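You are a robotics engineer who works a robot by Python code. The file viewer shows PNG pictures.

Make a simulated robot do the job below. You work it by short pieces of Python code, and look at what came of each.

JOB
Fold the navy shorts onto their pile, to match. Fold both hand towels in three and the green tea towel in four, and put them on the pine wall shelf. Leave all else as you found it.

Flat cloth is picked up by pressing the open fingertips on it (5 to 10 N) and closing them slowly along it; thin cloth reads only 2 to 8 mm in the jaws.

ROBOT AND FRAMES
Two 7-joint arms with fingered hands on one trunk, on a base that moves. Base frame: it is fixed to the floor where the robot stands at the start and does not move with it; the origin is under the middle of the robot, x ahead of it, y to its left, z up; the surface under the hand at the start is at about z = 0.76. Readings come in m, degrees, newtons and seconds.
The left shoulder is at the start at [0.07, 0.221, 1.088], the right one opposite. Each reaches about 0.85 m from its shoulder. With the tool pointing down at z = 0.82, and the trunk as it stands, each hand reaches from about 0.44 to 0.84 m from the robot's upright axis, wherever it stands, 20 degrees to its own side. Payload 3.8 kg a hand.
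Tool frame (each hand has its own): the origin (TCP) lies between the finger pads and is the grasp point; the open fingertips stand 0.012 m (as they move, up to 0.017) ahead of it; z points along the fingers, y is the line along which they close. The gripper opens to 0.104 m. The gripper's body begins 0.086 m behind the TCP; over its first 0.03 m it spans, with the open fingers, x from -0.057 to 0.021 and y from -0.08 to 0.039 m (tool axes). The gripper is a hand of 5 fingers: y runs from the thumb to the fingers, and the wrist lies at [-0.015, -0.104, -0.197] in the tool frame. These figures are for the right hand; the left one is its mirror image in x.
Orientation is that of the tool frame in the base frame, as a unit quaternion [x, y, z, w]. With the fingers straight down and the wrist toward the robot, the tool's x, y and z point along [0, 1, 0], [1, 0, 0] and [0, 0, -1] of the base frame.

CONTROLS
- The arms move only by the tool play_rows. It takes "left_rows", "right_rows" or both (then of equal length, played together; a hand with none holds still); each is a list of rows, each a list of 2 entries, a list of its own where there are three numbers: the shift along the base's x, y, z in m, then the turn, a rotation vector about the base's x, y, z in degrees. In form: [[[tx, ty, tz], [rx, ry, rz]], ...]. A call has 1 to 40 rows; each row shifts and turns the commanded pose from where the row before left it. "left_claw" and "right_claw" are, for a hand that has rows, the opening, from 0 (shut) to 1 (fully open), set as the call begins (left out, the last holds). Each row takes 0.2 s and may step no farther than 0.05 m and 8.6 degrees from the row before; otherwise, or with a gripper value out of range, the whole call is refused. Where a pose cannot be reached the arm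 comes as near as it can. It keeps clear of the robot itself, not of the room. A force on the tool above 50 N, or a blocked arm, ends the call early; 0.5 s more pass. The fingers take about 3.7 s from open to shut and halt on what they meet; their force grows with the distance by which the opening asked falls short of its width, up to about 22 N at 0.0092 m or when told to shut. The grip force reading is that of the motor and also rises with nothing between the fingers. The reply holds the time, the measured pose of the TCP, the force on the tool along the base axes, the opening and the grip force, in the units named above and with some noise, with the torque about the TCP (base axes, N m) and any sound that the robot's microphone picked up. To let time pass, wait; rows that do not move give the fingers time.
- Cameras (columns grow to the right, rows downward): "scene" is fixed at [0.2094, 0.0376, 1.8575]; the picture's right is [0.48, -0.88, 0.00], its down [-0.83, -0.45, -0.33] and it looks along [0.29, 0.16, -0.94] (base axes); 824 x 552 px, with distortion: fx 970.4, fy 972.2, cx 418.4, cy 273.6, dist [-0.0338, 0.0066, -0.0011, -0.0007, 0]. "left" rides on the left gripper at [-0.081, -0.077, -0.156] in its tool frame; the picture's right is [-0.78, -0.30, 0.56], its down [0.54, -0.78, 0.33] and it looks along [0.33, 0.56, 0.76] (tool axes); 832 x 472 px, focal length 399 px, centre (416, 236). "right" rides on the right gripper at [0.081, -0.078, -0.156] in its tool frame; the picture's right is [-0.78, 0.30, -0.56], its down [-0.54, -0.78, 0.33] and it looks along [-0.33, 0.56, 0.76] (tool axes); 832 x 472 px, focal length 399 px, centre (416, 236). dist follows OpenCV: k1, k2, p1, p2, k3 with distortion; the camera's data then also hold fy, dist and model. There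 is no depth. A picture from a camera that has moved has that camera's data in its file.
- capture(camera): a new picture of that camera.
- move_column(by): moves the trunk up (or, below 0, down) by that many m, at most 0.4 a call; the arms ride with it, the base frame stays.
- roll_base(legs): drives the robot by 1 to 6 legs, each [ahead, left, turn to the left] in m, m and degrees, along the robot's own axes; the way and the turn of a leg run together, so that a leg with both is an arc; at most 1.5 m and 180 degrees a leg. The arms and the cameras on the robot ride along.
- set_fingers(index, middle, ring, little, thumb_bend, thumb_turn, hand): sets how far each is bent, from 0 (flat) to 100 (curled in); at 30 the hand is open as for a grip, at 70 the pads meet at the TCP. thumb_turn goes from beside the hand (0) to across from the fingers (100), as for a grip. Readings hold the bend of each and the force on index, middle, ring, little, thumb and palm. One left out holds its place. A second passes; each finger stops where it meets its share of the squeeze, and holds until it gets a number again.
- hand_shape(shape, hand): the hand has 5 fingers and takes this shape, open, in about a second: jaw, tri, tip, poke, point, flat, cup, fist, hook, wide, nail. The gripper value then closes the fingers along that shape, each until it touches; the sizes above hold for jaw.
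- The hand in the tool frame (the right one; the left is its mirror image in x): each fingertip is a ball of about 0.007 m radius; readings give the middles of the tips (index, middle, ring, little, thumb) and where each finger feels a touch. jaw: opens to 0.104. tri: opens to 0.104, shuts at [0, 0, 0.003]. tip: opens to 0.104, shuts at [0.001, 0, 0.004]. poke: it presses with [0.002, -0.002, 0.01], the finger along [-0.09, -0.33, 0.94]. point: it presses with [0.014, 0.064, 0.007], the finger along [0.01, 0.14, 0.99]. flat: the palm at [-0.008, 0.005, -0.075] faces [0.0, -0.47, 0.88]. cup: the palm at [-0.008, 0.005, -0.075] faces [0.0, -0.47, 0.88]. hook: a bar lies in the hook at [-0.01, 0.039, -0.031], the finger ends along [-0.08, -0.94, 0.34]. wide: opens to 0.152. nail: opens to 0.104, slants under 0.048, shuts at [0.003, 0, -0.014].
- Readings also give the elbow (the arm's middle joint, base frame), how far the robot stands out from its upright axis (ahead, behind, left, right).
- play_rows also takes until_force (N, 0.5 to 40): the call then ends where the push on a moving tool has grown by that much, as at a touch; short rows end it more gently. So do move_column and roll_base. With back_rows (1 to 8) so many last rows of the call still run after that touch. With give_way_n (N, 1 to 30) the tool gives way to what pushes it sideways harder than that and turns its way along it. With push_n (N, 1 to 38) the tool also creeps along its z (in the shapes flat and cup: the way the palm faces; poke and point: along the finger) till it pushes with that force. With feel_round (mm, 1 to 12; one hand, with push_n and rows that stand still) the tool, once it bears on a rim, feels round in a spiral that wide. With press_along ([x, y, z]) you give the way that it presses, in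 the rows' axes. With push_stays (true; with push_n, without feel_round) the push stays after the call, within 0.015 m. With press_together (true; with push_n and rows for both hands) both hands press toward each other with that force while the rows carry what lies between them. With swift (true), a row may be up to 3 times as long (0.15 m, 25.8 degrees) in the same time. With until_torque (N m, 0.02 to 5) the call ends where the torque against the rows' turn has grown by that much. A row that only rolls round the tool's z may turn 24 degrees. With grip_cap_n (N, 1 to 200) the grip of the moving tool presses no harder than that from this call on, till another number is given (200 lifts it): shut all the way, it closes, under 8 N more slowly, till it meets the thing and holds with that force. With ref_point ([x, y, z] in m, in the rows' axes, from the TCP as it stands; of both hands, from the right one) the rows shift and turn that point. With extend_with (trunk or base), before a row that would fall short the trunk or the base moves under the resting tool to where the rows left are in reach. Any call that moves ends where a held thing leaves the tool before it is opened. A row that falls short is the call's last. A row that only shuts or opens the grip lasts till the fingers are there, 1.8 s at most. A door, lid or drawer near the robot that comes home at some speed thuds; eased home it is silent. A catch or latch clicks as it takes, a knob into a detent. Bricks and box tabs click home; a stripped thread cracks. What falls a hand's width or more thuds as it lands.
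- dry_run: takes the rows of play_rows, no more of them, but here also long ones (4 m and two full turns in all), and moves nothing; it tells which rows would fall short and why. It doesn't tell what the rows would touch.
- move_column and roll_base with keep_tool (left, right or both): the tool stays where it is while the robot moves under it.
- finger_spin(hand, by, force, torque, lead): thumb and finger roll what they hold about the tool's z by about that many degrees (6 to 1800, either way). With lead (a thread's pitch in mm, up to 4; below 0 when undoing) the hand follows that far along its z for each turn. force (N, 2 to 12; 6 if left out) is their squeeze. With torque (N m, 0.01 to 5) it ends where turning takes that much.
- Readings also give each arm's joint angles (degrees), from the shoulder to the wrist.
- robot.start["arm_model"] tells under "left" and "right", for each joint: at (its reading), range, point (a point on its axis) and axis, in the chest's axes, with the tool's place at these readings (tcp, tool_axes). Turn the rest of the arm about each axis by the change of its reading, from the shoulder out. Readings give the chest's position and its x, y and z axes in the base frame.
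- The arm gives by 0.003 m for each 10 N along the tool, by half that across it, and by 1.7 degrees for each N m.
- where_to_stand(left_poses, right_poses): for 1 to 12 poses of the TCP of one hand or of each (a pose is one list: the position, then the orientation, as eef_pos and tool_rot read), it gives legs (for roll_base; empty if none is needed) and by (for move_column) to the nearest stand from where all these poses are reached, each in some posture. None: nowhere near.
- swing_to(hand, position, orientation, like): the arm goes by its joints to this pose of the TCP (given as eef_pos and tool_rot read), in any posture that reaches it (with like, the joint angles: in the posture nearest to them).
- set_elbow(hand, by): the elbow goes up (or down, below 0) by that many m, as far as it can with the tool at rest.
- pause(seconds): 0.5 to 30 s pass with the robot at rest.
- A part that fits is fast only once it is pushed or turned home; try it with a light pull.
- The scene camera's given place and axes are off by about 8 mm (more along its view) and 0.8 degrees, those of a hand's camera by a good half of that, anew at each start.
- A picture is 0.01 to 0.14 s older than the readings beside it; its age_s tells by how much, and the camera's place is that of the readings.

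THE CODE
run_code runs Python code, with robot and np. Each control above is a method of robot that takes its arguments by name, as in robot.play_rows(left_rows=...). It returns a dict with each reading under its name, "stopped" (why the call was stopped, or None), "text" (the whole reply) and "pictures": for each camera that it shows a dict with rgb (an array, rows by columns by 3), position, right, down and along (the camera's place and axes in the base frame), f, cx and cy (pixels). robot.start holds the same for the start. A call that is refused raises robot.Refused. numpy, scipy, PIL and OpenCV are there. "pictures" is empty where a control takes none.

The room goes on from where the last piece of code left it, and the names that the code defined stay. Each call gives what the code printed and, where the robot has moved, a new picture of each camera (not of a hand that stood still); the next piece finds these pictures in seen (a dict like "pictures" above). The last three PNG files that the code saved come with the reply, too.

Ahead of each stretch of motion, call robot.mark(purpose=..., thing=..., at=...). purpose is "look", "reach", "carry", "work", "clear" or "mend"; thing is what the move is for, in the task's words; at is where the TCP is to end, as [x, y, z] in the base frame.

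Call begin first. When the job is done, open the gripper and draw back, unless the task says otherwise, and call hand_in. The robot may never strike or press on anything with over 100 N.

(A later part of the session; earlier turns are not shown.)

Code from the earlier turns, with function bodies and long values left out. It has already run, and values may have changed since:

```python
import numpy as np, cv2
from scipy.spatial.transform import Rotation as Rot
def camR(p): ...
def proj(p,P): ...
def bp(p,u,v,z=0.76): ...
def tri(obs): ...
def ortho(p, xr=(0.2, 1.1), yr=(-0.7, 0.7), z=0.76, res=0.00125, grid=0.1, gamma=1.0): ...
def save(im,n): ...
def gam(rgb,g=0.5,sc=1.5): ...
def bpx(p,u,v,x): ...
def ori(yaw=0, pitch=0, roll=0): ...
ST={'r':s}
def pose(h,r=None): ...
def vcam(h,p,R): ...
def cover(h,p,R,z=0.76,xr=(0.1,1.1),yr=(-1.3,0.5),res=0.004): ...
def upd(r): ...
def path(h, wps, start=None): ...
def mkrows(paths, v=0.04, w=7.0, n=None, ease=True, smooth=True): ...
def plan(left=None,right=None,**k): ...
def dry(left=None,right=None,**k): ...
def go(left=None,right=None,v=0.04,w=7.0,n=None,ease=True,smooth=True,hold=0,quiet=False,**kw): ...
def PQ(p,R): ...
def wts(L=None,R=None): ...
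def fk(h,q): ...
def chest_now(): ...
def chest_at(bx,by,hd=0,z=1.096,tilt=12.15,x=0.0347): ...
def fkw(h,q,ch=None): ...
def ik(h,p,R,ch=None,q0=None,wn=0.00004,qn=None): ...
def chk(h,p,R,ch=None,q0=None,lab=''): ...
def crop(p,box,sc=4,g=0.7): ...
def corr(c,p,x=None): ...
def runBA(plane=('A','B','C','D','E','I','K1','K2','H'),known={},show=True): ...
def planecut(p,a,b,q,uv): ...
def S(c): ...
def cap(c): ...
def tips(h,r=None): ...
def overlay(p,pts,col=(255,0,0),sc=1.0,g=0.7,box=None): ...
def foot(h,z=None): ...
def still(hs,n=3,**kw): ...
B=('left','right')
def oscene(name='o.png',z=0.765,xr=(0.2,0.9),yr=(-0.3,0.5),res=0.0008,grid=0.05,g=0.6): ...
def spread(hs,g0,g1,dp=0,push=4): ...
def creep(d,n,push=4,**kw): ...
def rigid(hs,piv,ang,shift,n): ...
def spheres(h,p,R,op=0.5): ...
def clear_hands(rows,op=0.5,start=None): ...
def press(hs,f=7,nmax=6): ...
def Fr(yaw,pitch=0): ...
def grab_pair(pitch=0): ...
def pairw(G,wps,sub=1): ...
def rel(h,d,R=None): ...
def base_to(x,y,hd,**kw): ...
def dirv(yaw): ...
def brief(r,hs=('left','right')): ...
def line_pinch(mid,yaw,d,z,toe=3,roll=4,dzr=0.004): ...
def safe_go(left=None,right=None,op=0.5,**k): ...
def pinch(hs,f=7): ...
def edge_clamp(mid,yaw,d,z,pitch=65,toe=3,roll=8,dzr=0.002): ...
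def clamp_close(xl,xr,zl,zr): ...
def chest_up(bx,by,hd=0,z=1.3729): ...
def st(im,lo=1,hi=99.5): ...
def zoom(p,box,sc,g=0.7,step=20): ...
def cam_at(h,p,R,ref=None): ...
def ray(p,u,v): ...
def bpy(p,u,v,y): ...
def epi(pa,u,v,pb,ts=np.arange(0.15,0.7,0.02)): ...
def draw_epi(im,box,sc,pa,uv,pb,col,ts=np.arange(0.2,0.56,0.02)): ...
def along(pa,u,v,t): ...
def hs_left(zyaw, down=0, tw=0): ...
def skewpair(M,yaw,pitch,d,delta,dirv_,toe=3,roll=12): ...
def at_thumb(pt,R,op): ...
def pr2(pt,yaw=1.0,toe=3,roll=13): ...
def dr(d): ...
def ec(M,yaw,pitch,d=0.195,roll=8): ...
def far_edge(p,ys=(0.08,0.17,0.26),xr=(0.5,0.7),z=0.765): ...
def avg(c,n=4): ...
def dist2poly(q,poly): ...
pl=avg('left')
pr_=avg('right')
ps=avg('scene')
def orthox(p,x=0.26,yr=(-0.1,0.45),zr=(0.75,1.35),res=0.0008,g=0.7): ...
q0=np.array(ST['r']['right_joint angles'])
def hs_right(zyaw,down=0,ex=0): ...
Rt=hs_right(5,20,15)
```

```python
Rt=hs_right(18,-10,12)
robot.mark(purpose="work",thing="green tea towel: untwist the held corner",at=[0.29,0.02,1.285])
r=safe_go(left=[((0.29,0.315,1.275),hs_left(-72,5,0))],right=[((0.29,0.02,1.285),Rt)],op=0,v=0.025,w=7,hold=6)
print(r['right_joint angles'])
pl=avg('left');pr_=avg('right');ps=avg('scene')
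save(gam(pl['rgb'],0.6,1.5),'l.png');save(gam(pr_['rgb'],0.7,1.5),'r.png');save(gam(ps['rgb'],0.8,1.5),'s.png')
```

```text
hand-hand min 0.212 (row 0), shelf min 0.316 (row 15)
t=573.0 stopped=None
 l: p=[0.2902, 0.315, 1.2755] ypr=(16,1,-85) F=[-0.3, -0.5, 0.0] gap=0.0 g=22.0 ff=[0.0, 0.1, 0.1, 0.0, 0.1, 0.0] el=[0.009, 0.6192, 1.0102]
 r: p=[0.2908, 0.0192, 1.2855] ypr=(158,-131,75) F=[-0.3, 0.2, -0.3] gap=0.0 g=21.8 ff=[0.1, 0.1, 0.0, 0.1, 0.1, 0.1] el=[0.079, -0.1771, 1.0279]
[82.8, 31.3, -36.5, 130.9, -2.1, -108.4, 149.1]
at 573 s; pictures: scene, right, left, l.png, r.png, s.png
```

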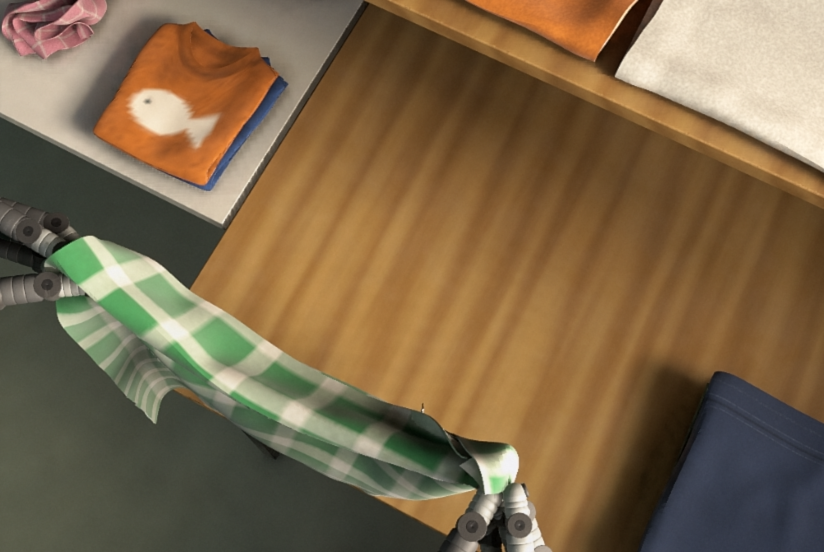

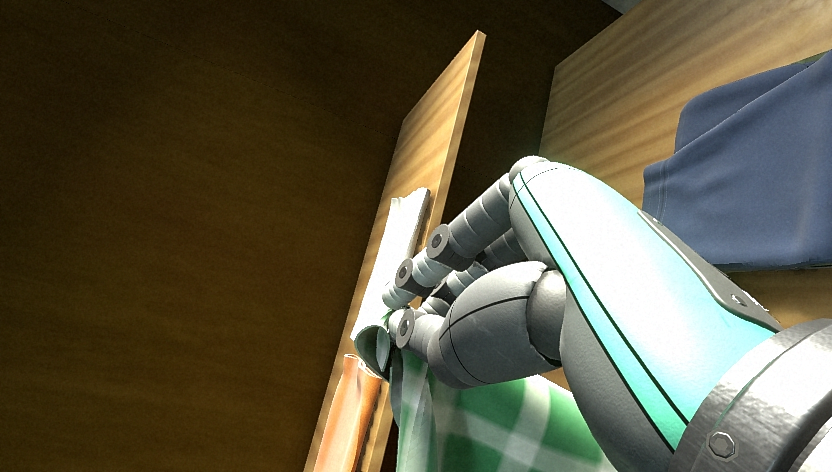

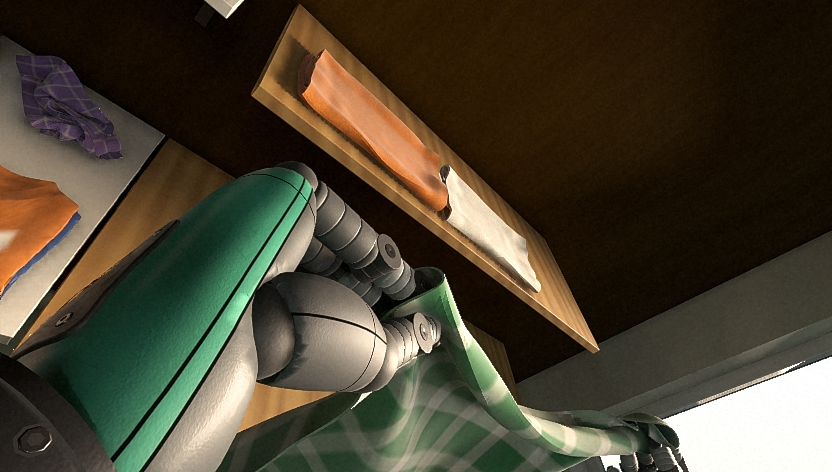

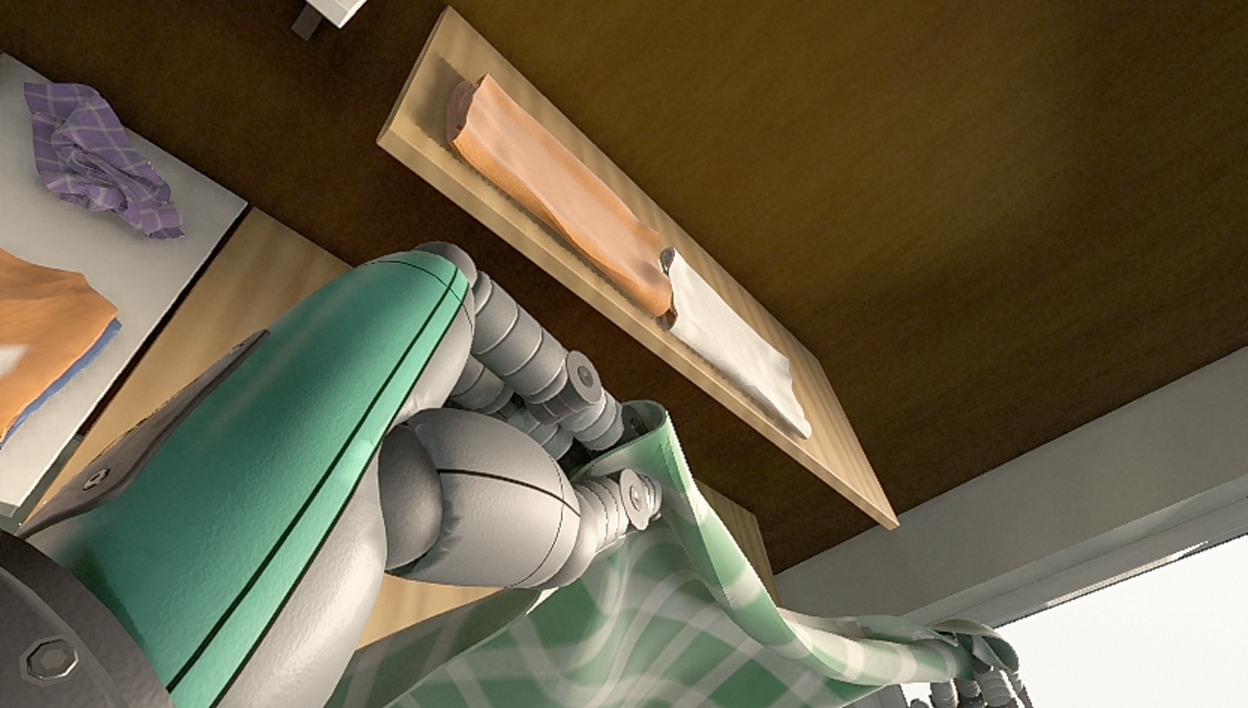

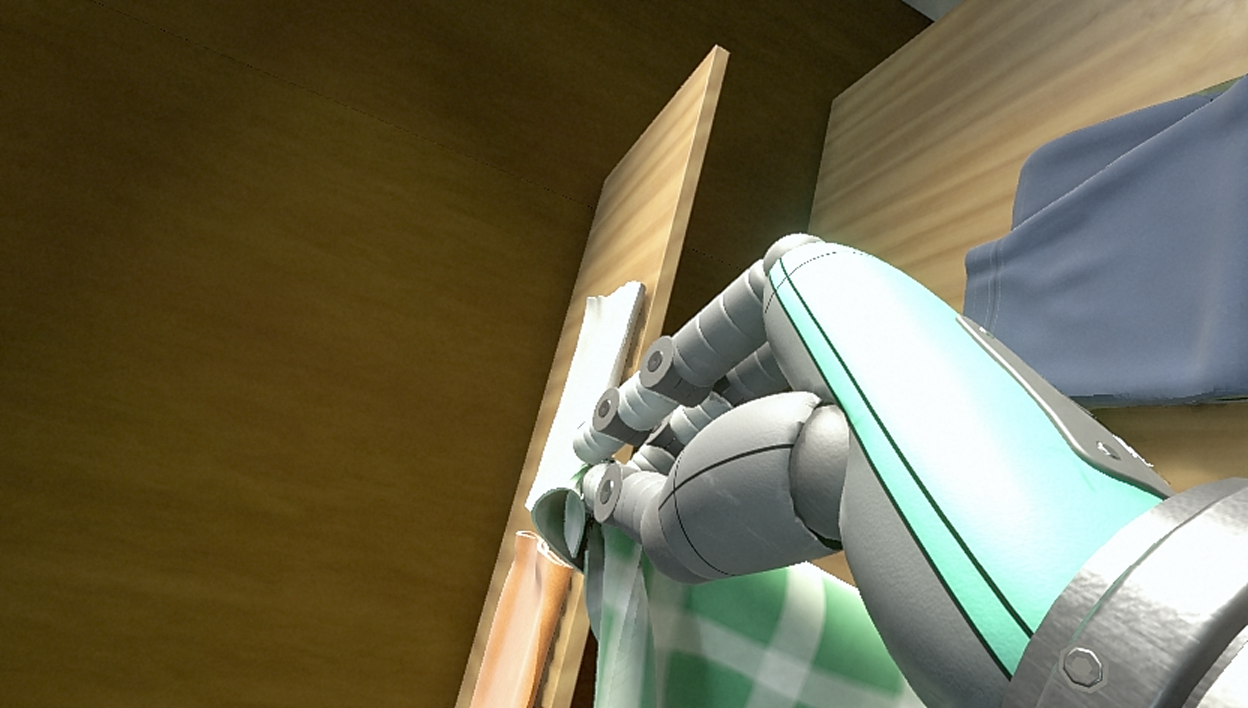

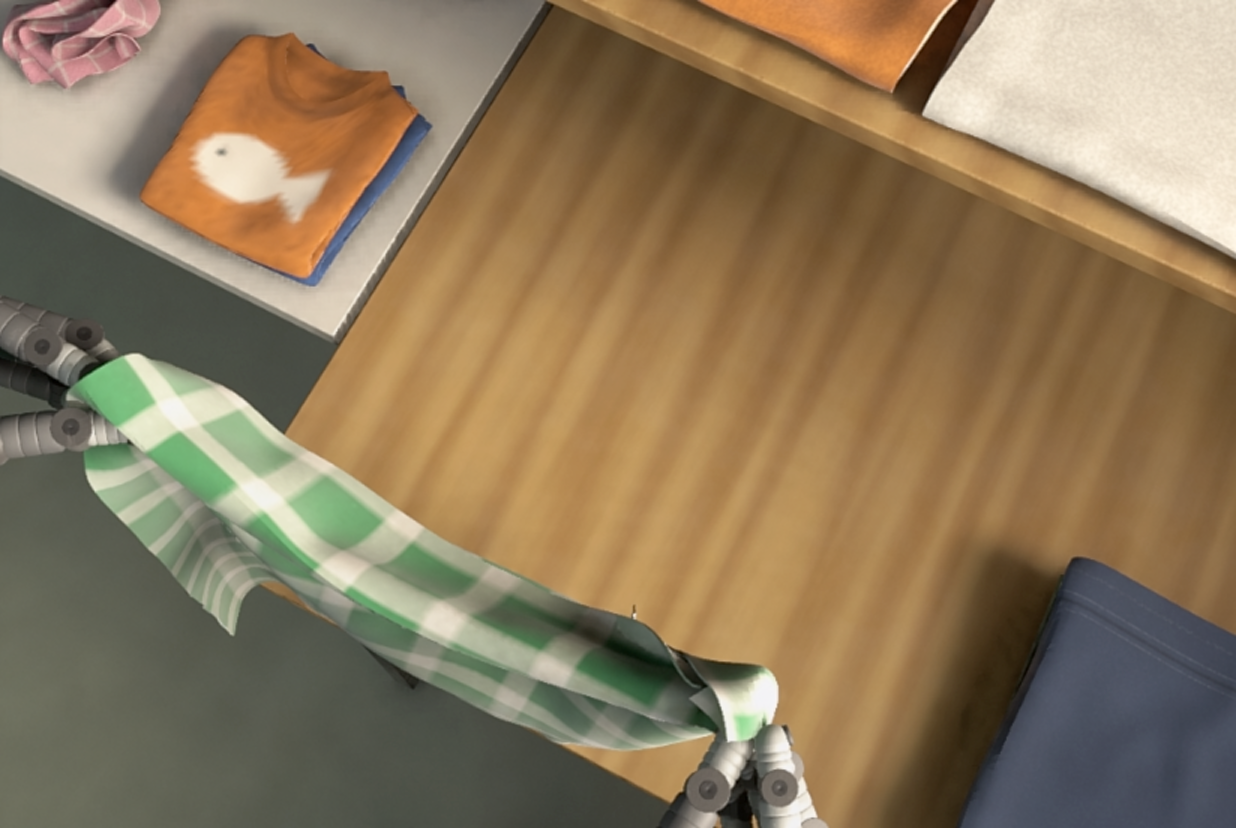

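```python
print(bp(ps,423,404,0.80).round(3),bp(ps,423,404,0.83).round(3),bp(ps,157,423,0.81).round(3))
q0=np.array(ST['r']['right_joint angles'])
for zy,dn,ex in ((10,-15,45),(0,-15,45),(0,-25,45),(-10,-20,30),(10,-20,60)):
    R=hs_right(zy,dn,ex); chk('right',(0.29,0.005,1.275),R,q0=q0,lab=str((zy,dn,ex)))
    rows=plan(right=[((0.29,0.005,1.275),R)],v=0.025,w=6); print('   ',robot.dry_run(**rows)['text'].split('\n')[0][:150])
save(zoom(ps,(330,370,560,552),5,0.8),'s.png')
```

```text
[0.408 0.129 0.8  ] [0.402 0.127 0.83 ] [0.247 0.37  0.81 ]
(10, -15, 45) r [0.29  0.005 1.275] err 0.000 0.0 q [  68  -13  -13  128  -34 -108  136] el [0.08 0.03 0.96] wr [0.07 0.05 1.28]
    every row is in reach
(0, -15, 45) r [0.29  0.005 1.275] err 0.000 0.0 q [  69  -15  -18  124  -47 -108  140] el [0.08 0.04 0.96] wr [0.08 0.09 1.28]
    every row is in reach
(0, -25, 45) r [0.29  0.005 1.275] err 0.000 0.0 q [ 62 -10 -21 128 -45 -98 149] el [0.06 0.02 0.93] wr [0.08 0.09 1.25]
    every row is in reach
(-10, -20, 30) r [0.29  0.005 1.275] err 0.000 0.0 q [  64  -10  -27  119  -63 -100  141] el [0.07 0.02 0.94] wr [0.11 0.14 1.24]
    every row is in reach
(10, -20, 60) r [0.29  0.005 1.275] err 0.000 0.0 q [  68  -14   -9  130  -25 -109  148] el [0.08 0.03 0.96] wr [0.07 0.03 1.29]
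    every row is in reach
at 573 s; pictures: scene, s.png
```

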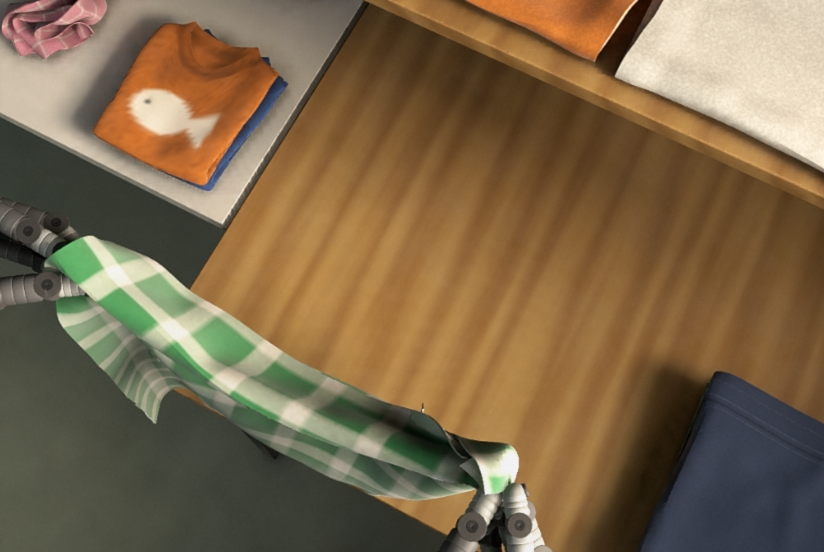

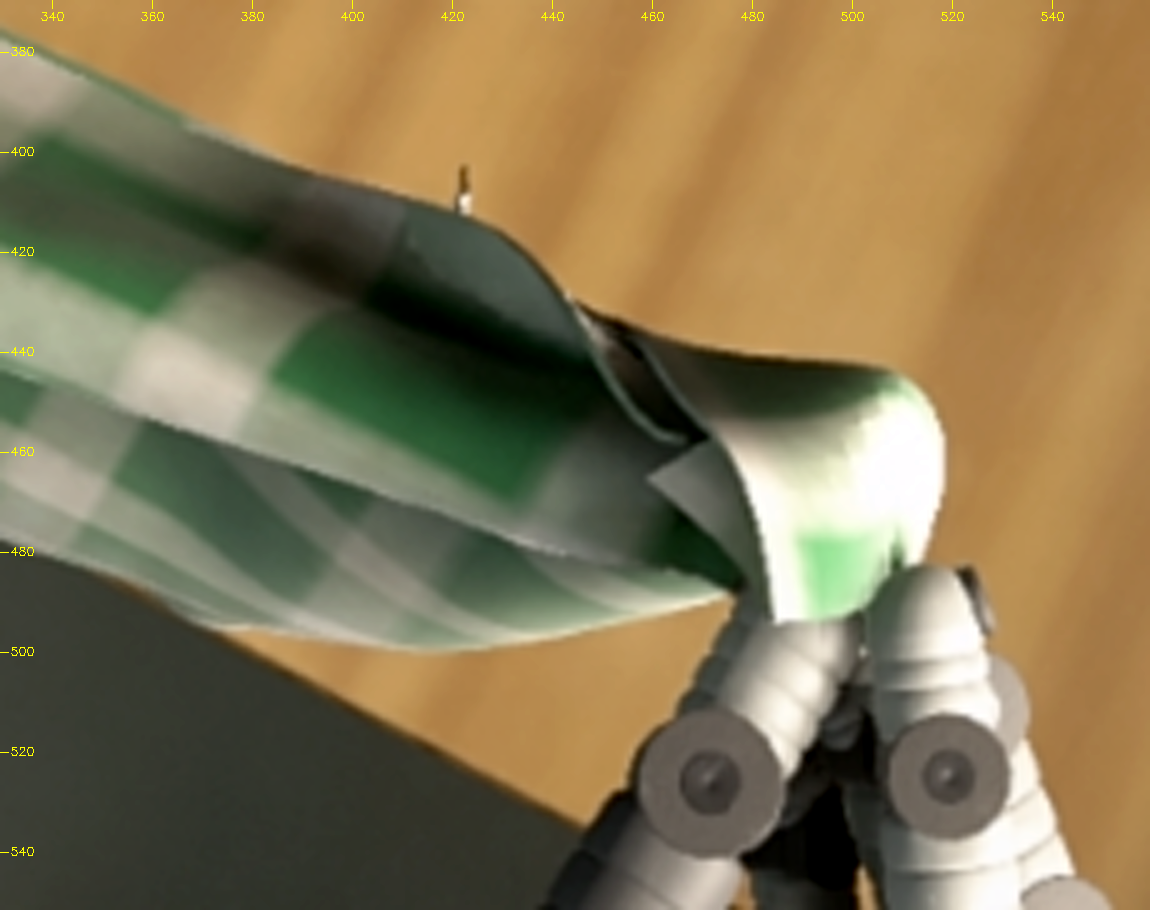

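```python
Rt=hs_right(-15,-22,42)
robot.mark(purpose="work",thing="green tea towel: untwist the held corner",at=[0.29,0.003,1.275])
r=safe_go(right=[((0.29,0.003,1.275),Rt)],op=0,v=0.025,w=6,hold=8)
print(r['right_joint angles'])
pl=avg('left');pr_=avg('right');ps=avg('scene')
save(gam(pl['rgb'],0.6,1.5),'l.png');save(gam(pr_['rgb'],0.7,1.5),'r.png');save(gam(ps['rgb'],0.8,1.5),'s.png')
```

```text
hand-hand min 0.168 (row 7), shelf min 0.316 (row 0)
t=576.6 stopped=None
 r: p=[0.2904, 0.0032, 1.2747] ypr=(143,-121,43) F=[0.0, 1.0, 0.0] gap=0.0 g=22.0 ff=[0.0, 0.0, 0.0, 0.1, 0.1, 0.0] el=[0.097, -0.0322, 0.9771]
[74.1, 1.6, -33.5, 116.4, -49.6, -115.3, 159.9]
at 577 s; pictures: scene, right, l.png, r.png, s.png
```

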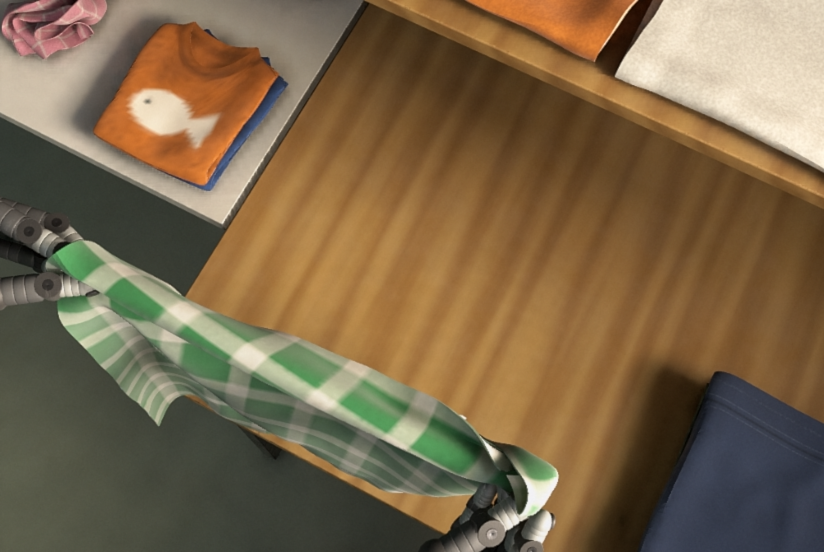

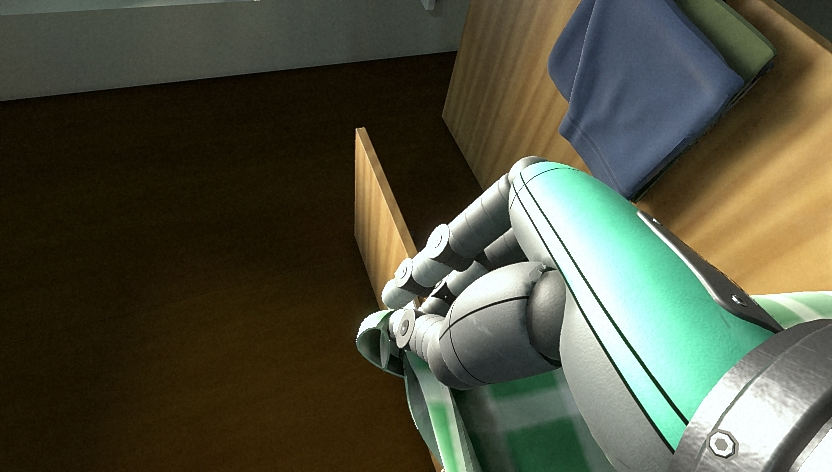

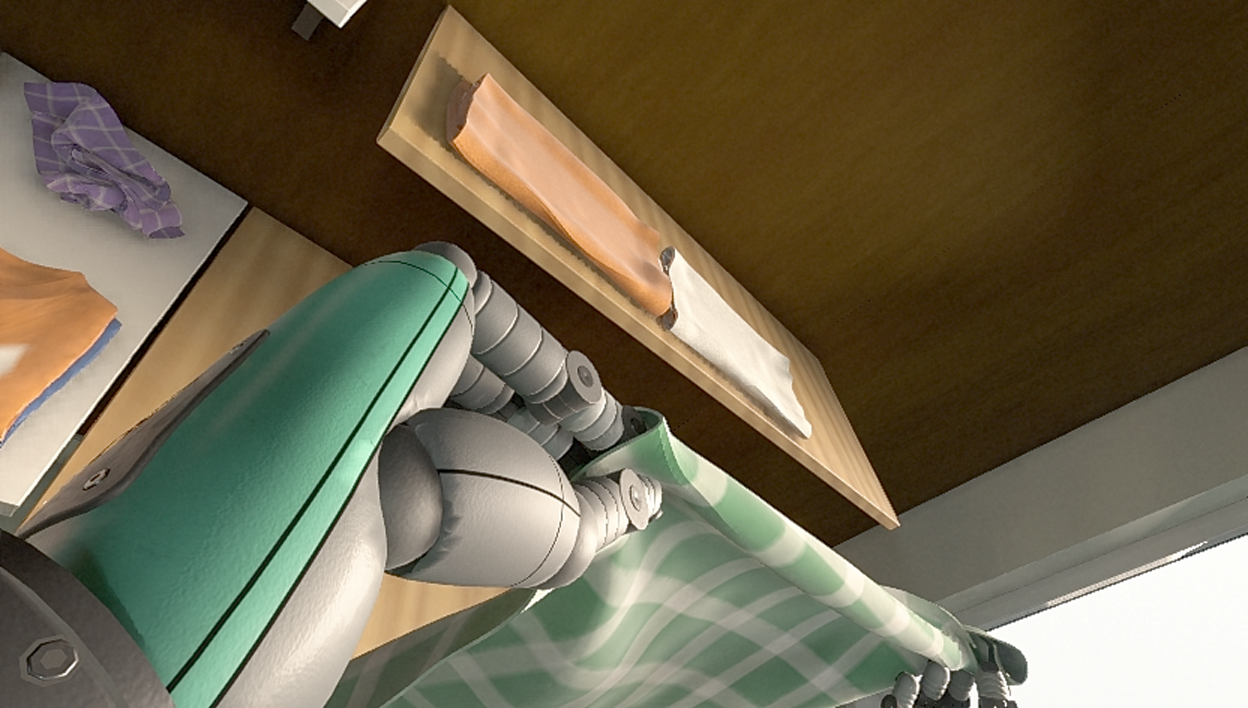

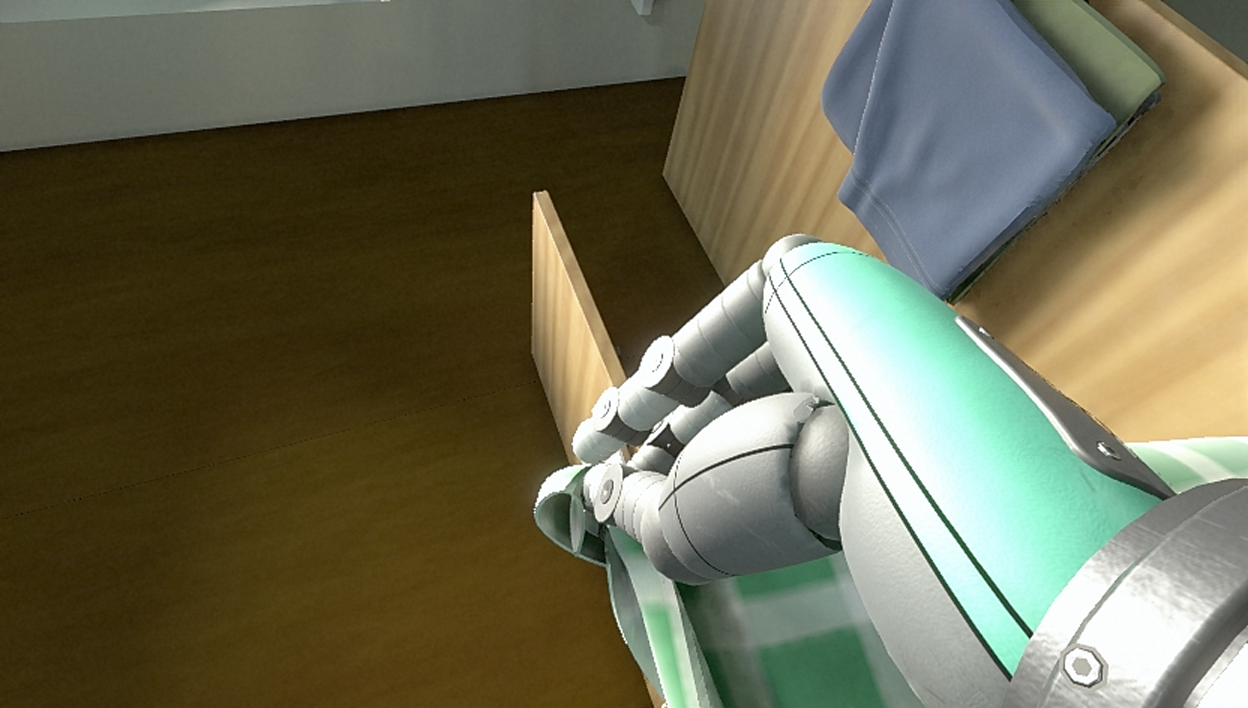

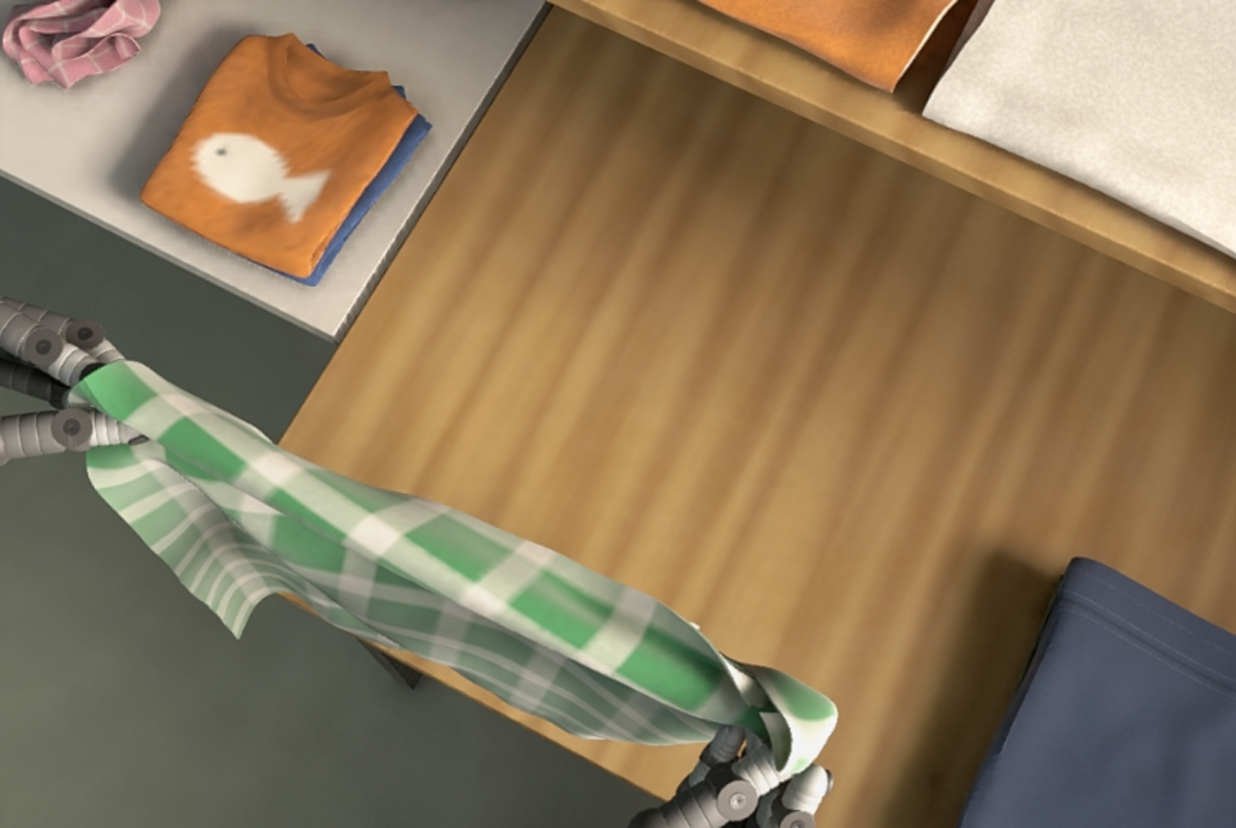

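```python
print(bp(ps,465,417,0.80).round(3),bp(ps,160,425,0.81).round(3))
robot.mark(purpose="work",thing="green tea towel: spread it flat over the table edge",at=[0.14,0.08,1.11])
r=base_to(-0.345,0.24,-14)
PL,RL=pose('left');PR,RR=pose('right')
r=safe_go(left=[(PL+[0,0,-0.17],None)],right=[(PR+[0,0,-0.165],None)],op=0,v=0.03,hold=4)
print(r['right_joint angles'],r['left_joint angles'])
```

```text
[0.417 0.082 0.8  ] [0.247 0.366 0.81 ]
t=578.5 stopped=None
 l: p=[0.2041, 0.2369, 1.2742] ypr=(3,1,-85) F=[-0.5, -1.4, -0.1] gap=0.0 g=22.0 ff=[0.0, 0.1, 0.0, 0.1, 0.0, 0.1] el=[0.0021, 0.6031, 1.0118]
 r: p=[0.1283, -0.0657, 1.2739] ypr=(129,-121,43) F=[0.1, 0.6, -0.4] gap=0.0 g=21.4 ff=[0.0, 0.0, 0.1, 0.0, 0.0, 0.0] el=[-0.069, -0.0521, 0.9771]
base [-0.3468, 0.2358, -13.9] [0.56, 0.37, 0.52, 0.29]
hand-hand min 0.167 (row 6), shelf min 0.372 (row 3)
t=581.1 stopped=None
 l: p=[0.2029, 0.2372, 1.1049] ypr=(1,3,-85) F=[-0.2, -0.3, 0.0] gap=0.0 g=22.2 ff=[0.1, 0.0, 0.0, 0.0, 0.0, 0.1] el=[-0.092, 0.6411, 0.93]
 r: p=[0.1276, -0.0651, 1.1096] ypr=(128,-121,43) F=[0.0, 0.0, -0.2] gap=0.0 g=22.0 ff=[0.0, 0.1, 0.1, 0.1, 0.0, 0.1] el=[-0.1811, -0.0161, 0.841]
[38.6, 0.2, -35.2, 124.8, -65.7, -97.2, 172.6] [28.4, 53.1, -2.9, 131.5, 59.6, -39.0, 96.0]
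at 581 s; pictures: scene, right, left
```

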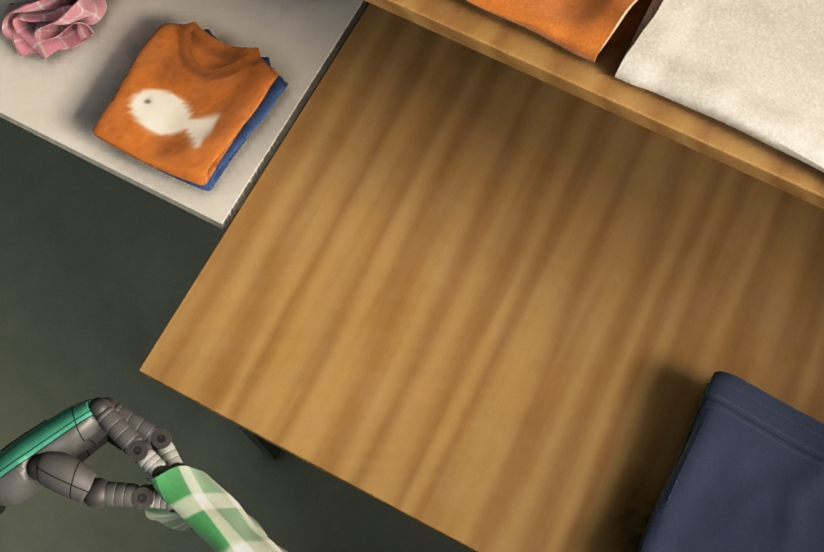

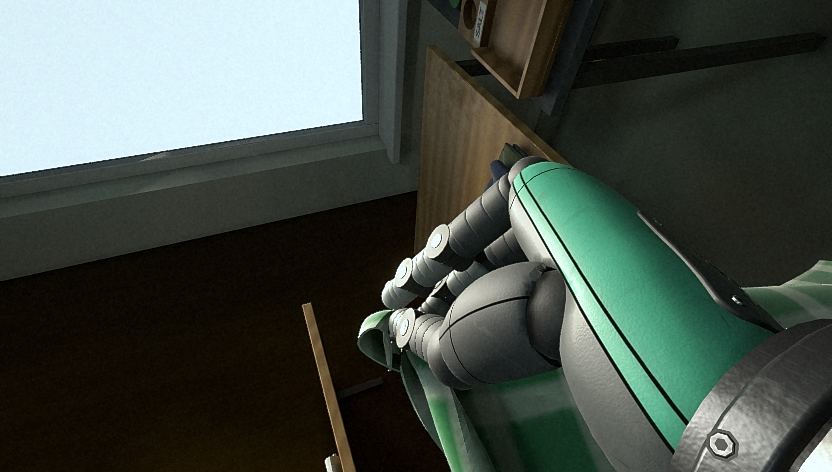

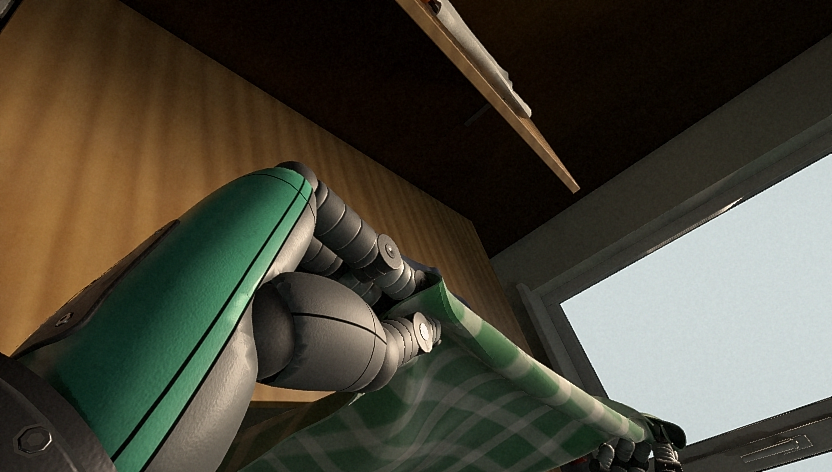

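```python
robot.mark(purpose="work",thing="green tea towel: spread it flat over the table edge",at=[0.40,0.17,1.11])
r=base_to(-0.13,0.195,0)
robot.pause(seconds=0.5)
ps=oscene('o.png',z=0.765,xr=(0.15,0.7),yr=(-0.15,0.5),res=0.0007)
```

```text
t=584.5 stopped=None
 l: p=[0.4068, 0.3215, 1.1043] ypr=(15,2,-85) F=[0.1, -0.7, -0.1] gap=0.0 g=22.6 ff=[0.1, 0.1, 0.0, 0.0, 0.1, 0.0] el=[0.0261, 0.6461, 0.93]
 r: p=[0.4033, 0.0097, 1.1097] ypr=(142,-121,43) F=[-0.1, 0.4, -0.3] gap=0.0 g=21.7 ff=[0.1, 0.0, 0.1, 0.0, 0.0, 0.0] el=[0.0911, -0.0142, 0.841]
base [-0.126, 0.1908, -0.6] [0.56, 0.35, 0.54, 0.32]
at 585 s; pictures: scene, right, left, o.png
```

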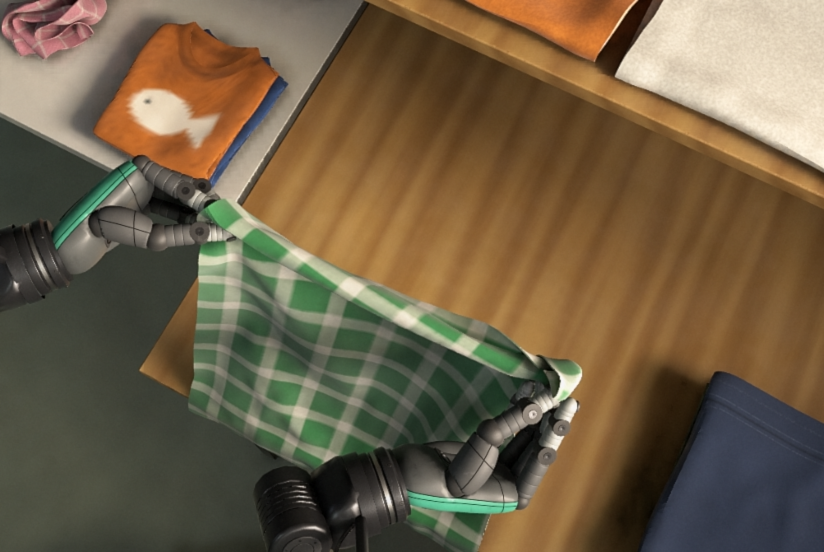

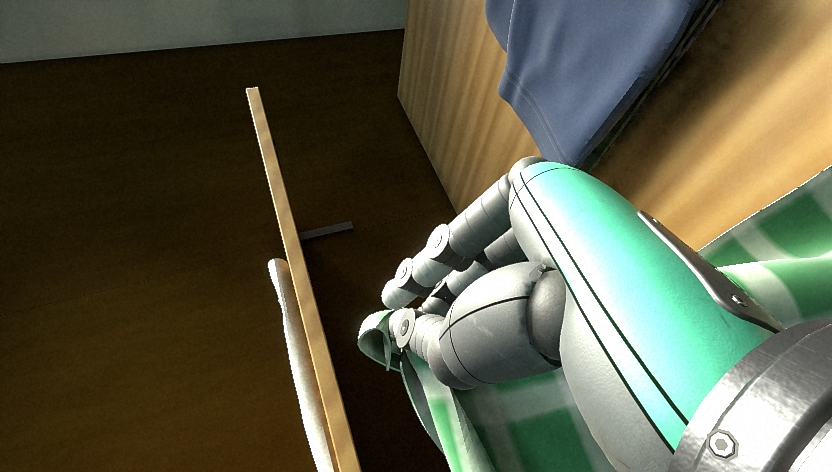

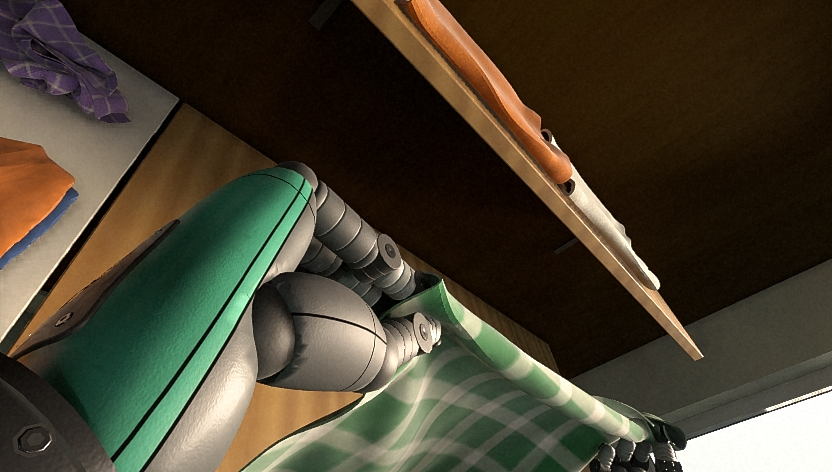

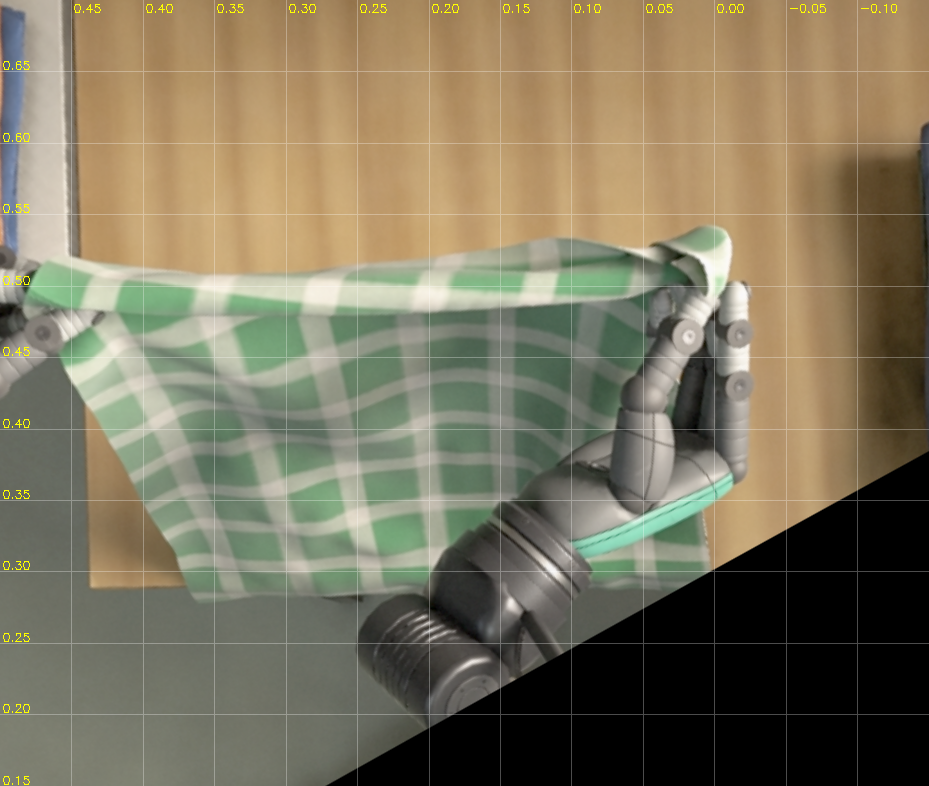

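```python
robot.mark(purpose="work",thing="green tea towel: spread it flat over the table edge",at=[0.60,0.17,0.97])
L=[((0.50,0.325,1.055),hs_left(-68,10,-12)),((0.595,0.33,0.97),hs_left(-60,20,-25))]
Rr=[((0.505,0.017,1.06),hs_right(-10,-10,34)),((0.605,0.024,0.975),hs_right(-3,5,25))]
r=safe_go(left=L,right=Rr,op=0,v=0.025,w=5,hold=3)
print(r['right_joint angles'],r['left_joint angles'])
ps=oscene('o.png',z=0.765,xr=(0.2,0.7),yr=(-0.1,0.48),res=0.0006)
```

```text
hand-hand min 0.167 (row 3), shelf min 0.097 (row 10)
t=588.2 stopped=None
 l: p=[0.5946, 0.3299, 0.9701] ypr=(83,-49,-59) F=[-0.2, -1.3, -0.3] gap=0.0 g=22.1 ff=[0.0, 0.0, 0.0, 0.1, 0.0, 0.1] el=[0.1459, 0.5571, 0.9319]
 r: p=[0.6043, 0.024, 0.9752] ypr=(-173,-79,64) F=[-0.2, 0.2, -0.4] gap=0.0 g=22.2 ff=[0.1, 0.0, 0.0, 0.1, 0.0, 0.1] el=[0.149, -0.0043, 0.8869]
[52.6, -2.6, -25.7, 81.7, -45.6, -80.6, 162.6] [57.7, 32.6, -29.0, 91.6, 41.0, -58.7, 106.1]
at 589 s; pictures: scene, right, left, o.png
```

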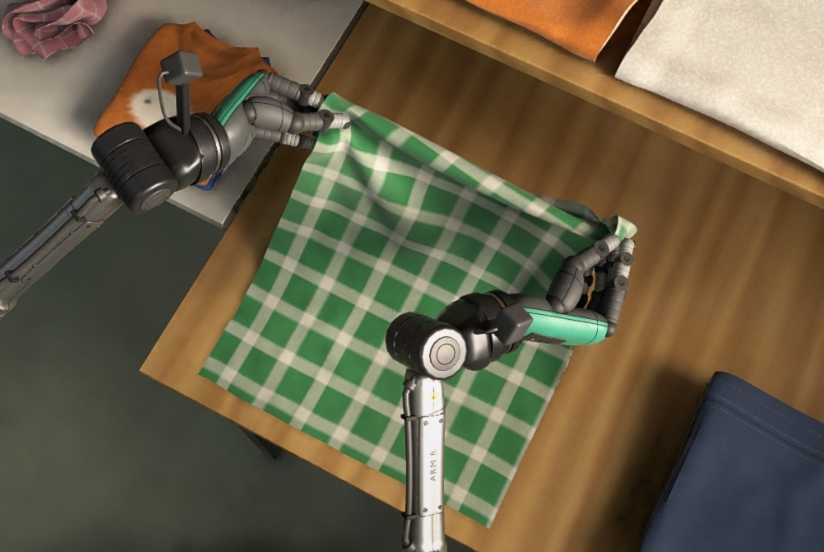

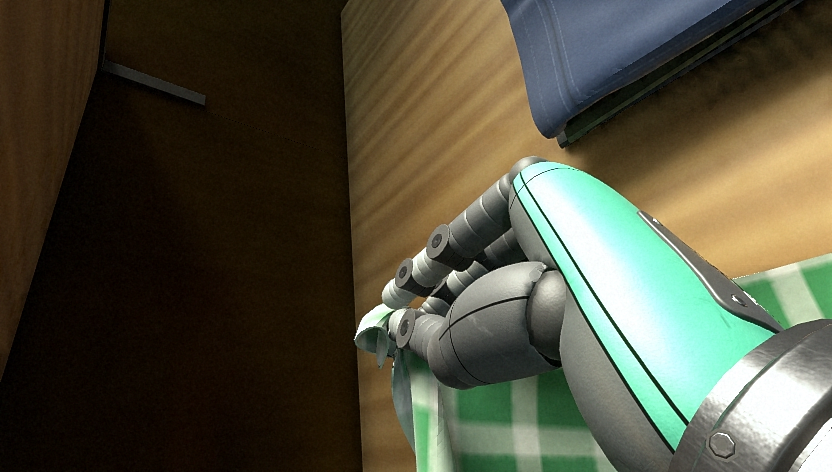

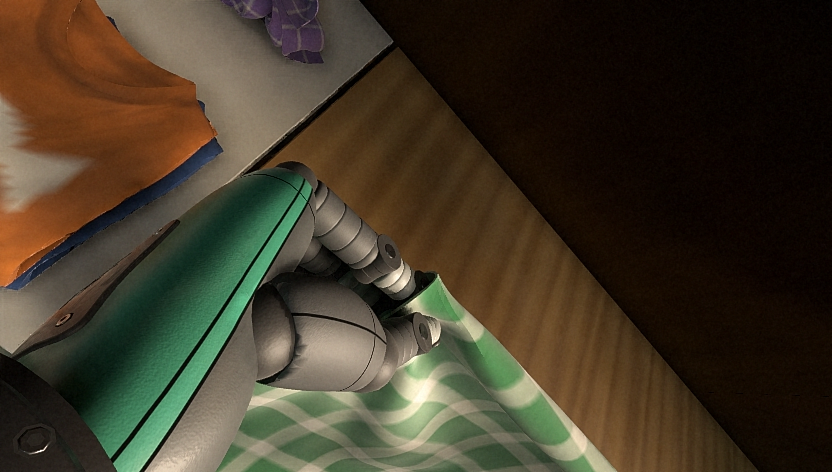

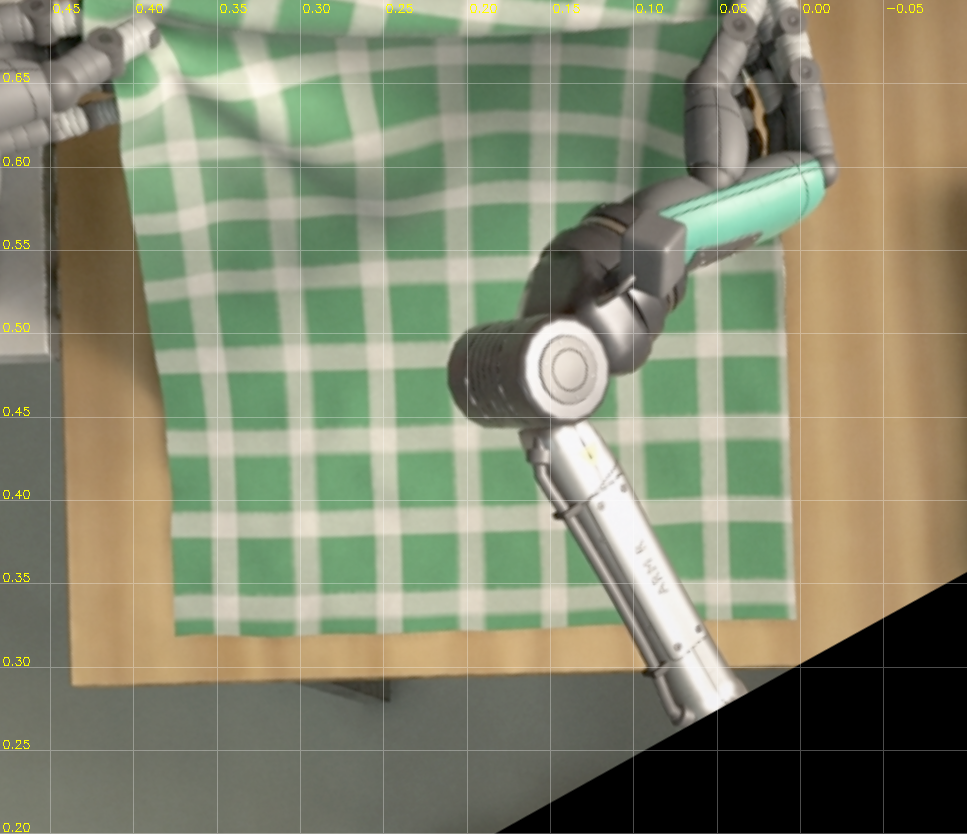

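```python
save(zoom(ps,(180,60,660,540),2.2,0.8),'s.png')
robot.mark(purpose="work",thing="green tea towel: lay it flat",at=[0.67,0.18,0.83])
L=[((0.635,0.335,0.90),hs_left(-56,27,-20)),((0.672,0.338,0.828),hs_left(-55,33,-10))]
Rr=[((0.645,0.026,0.905),hs_right(2,20,12)),((0.680,0.028,0.828),hs_right(6,35,0))]
r=safe_go(left=L,right=Rr,op=0,v=0.025,w=5,hold=1)
robot.mark(purpose="clear",thing="green tea towel",at=[0.67,0.18,0.83])
r=still(B,6,left_claw=0.45,right_claw=0.45)
print(r['right_joint angles'],r['left_joint angles'])
```

```text
hand-hand min 0.168 (row 4), shelf min 0.087 (row 3)
t=591.2 stopped=None
 l: p=[0.6709, 0.3373, 0.8282] ypr=(54,-16,-56) F=[0.0, -2.6, 0.3] gap=0.0 g=22.1 ff=[0.0, 0.1, 0.0, 0.0, 0.1, 0.0] el=[0.174, 0.5021, 0.9313]
 r: p=[0.6803, 0.0278, 0.8279] ypr=(-84,0,55) F=[-0.2, 2.0, 0.0] gap=0.0 g=21.9 ff=[0.0, 0.1, 0.0, 0.1, 0.1, 0.1] el=[0.1931, -0.003, 0.9469]
t=593.6 stopped=None
 l: p=[0.6706, 0.3382, 0.8284] ypr=(54,-15,-56) F=[-0.3, 0.0, 0.7] gap=0.046 g=0.1 ff=[0.0, 0.1, 0.0, 0.0, 0.1, 0.0] el=[0.174, 0.5021, 0.9313]
 r: p=[0.6803, 0.0273, 0.8278] ypr=(-84,0,55) F=[-0.1, -0.3, -0.2] gap=0.0463 g=0.2 ff=[0.0, 0.0, 0.0, 0.1, 0.0, 0.1] el=[0.1931, -0.003, 0.9469]
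[67.4, -2.0, -35.2, 41.3, -31.3, -64.4, 140.5] [62.0, 21.7, -38.9, 60.0, 29.7, -37.7, 90.3]
at 594 s; pictures: scene, right, left, s.png
```

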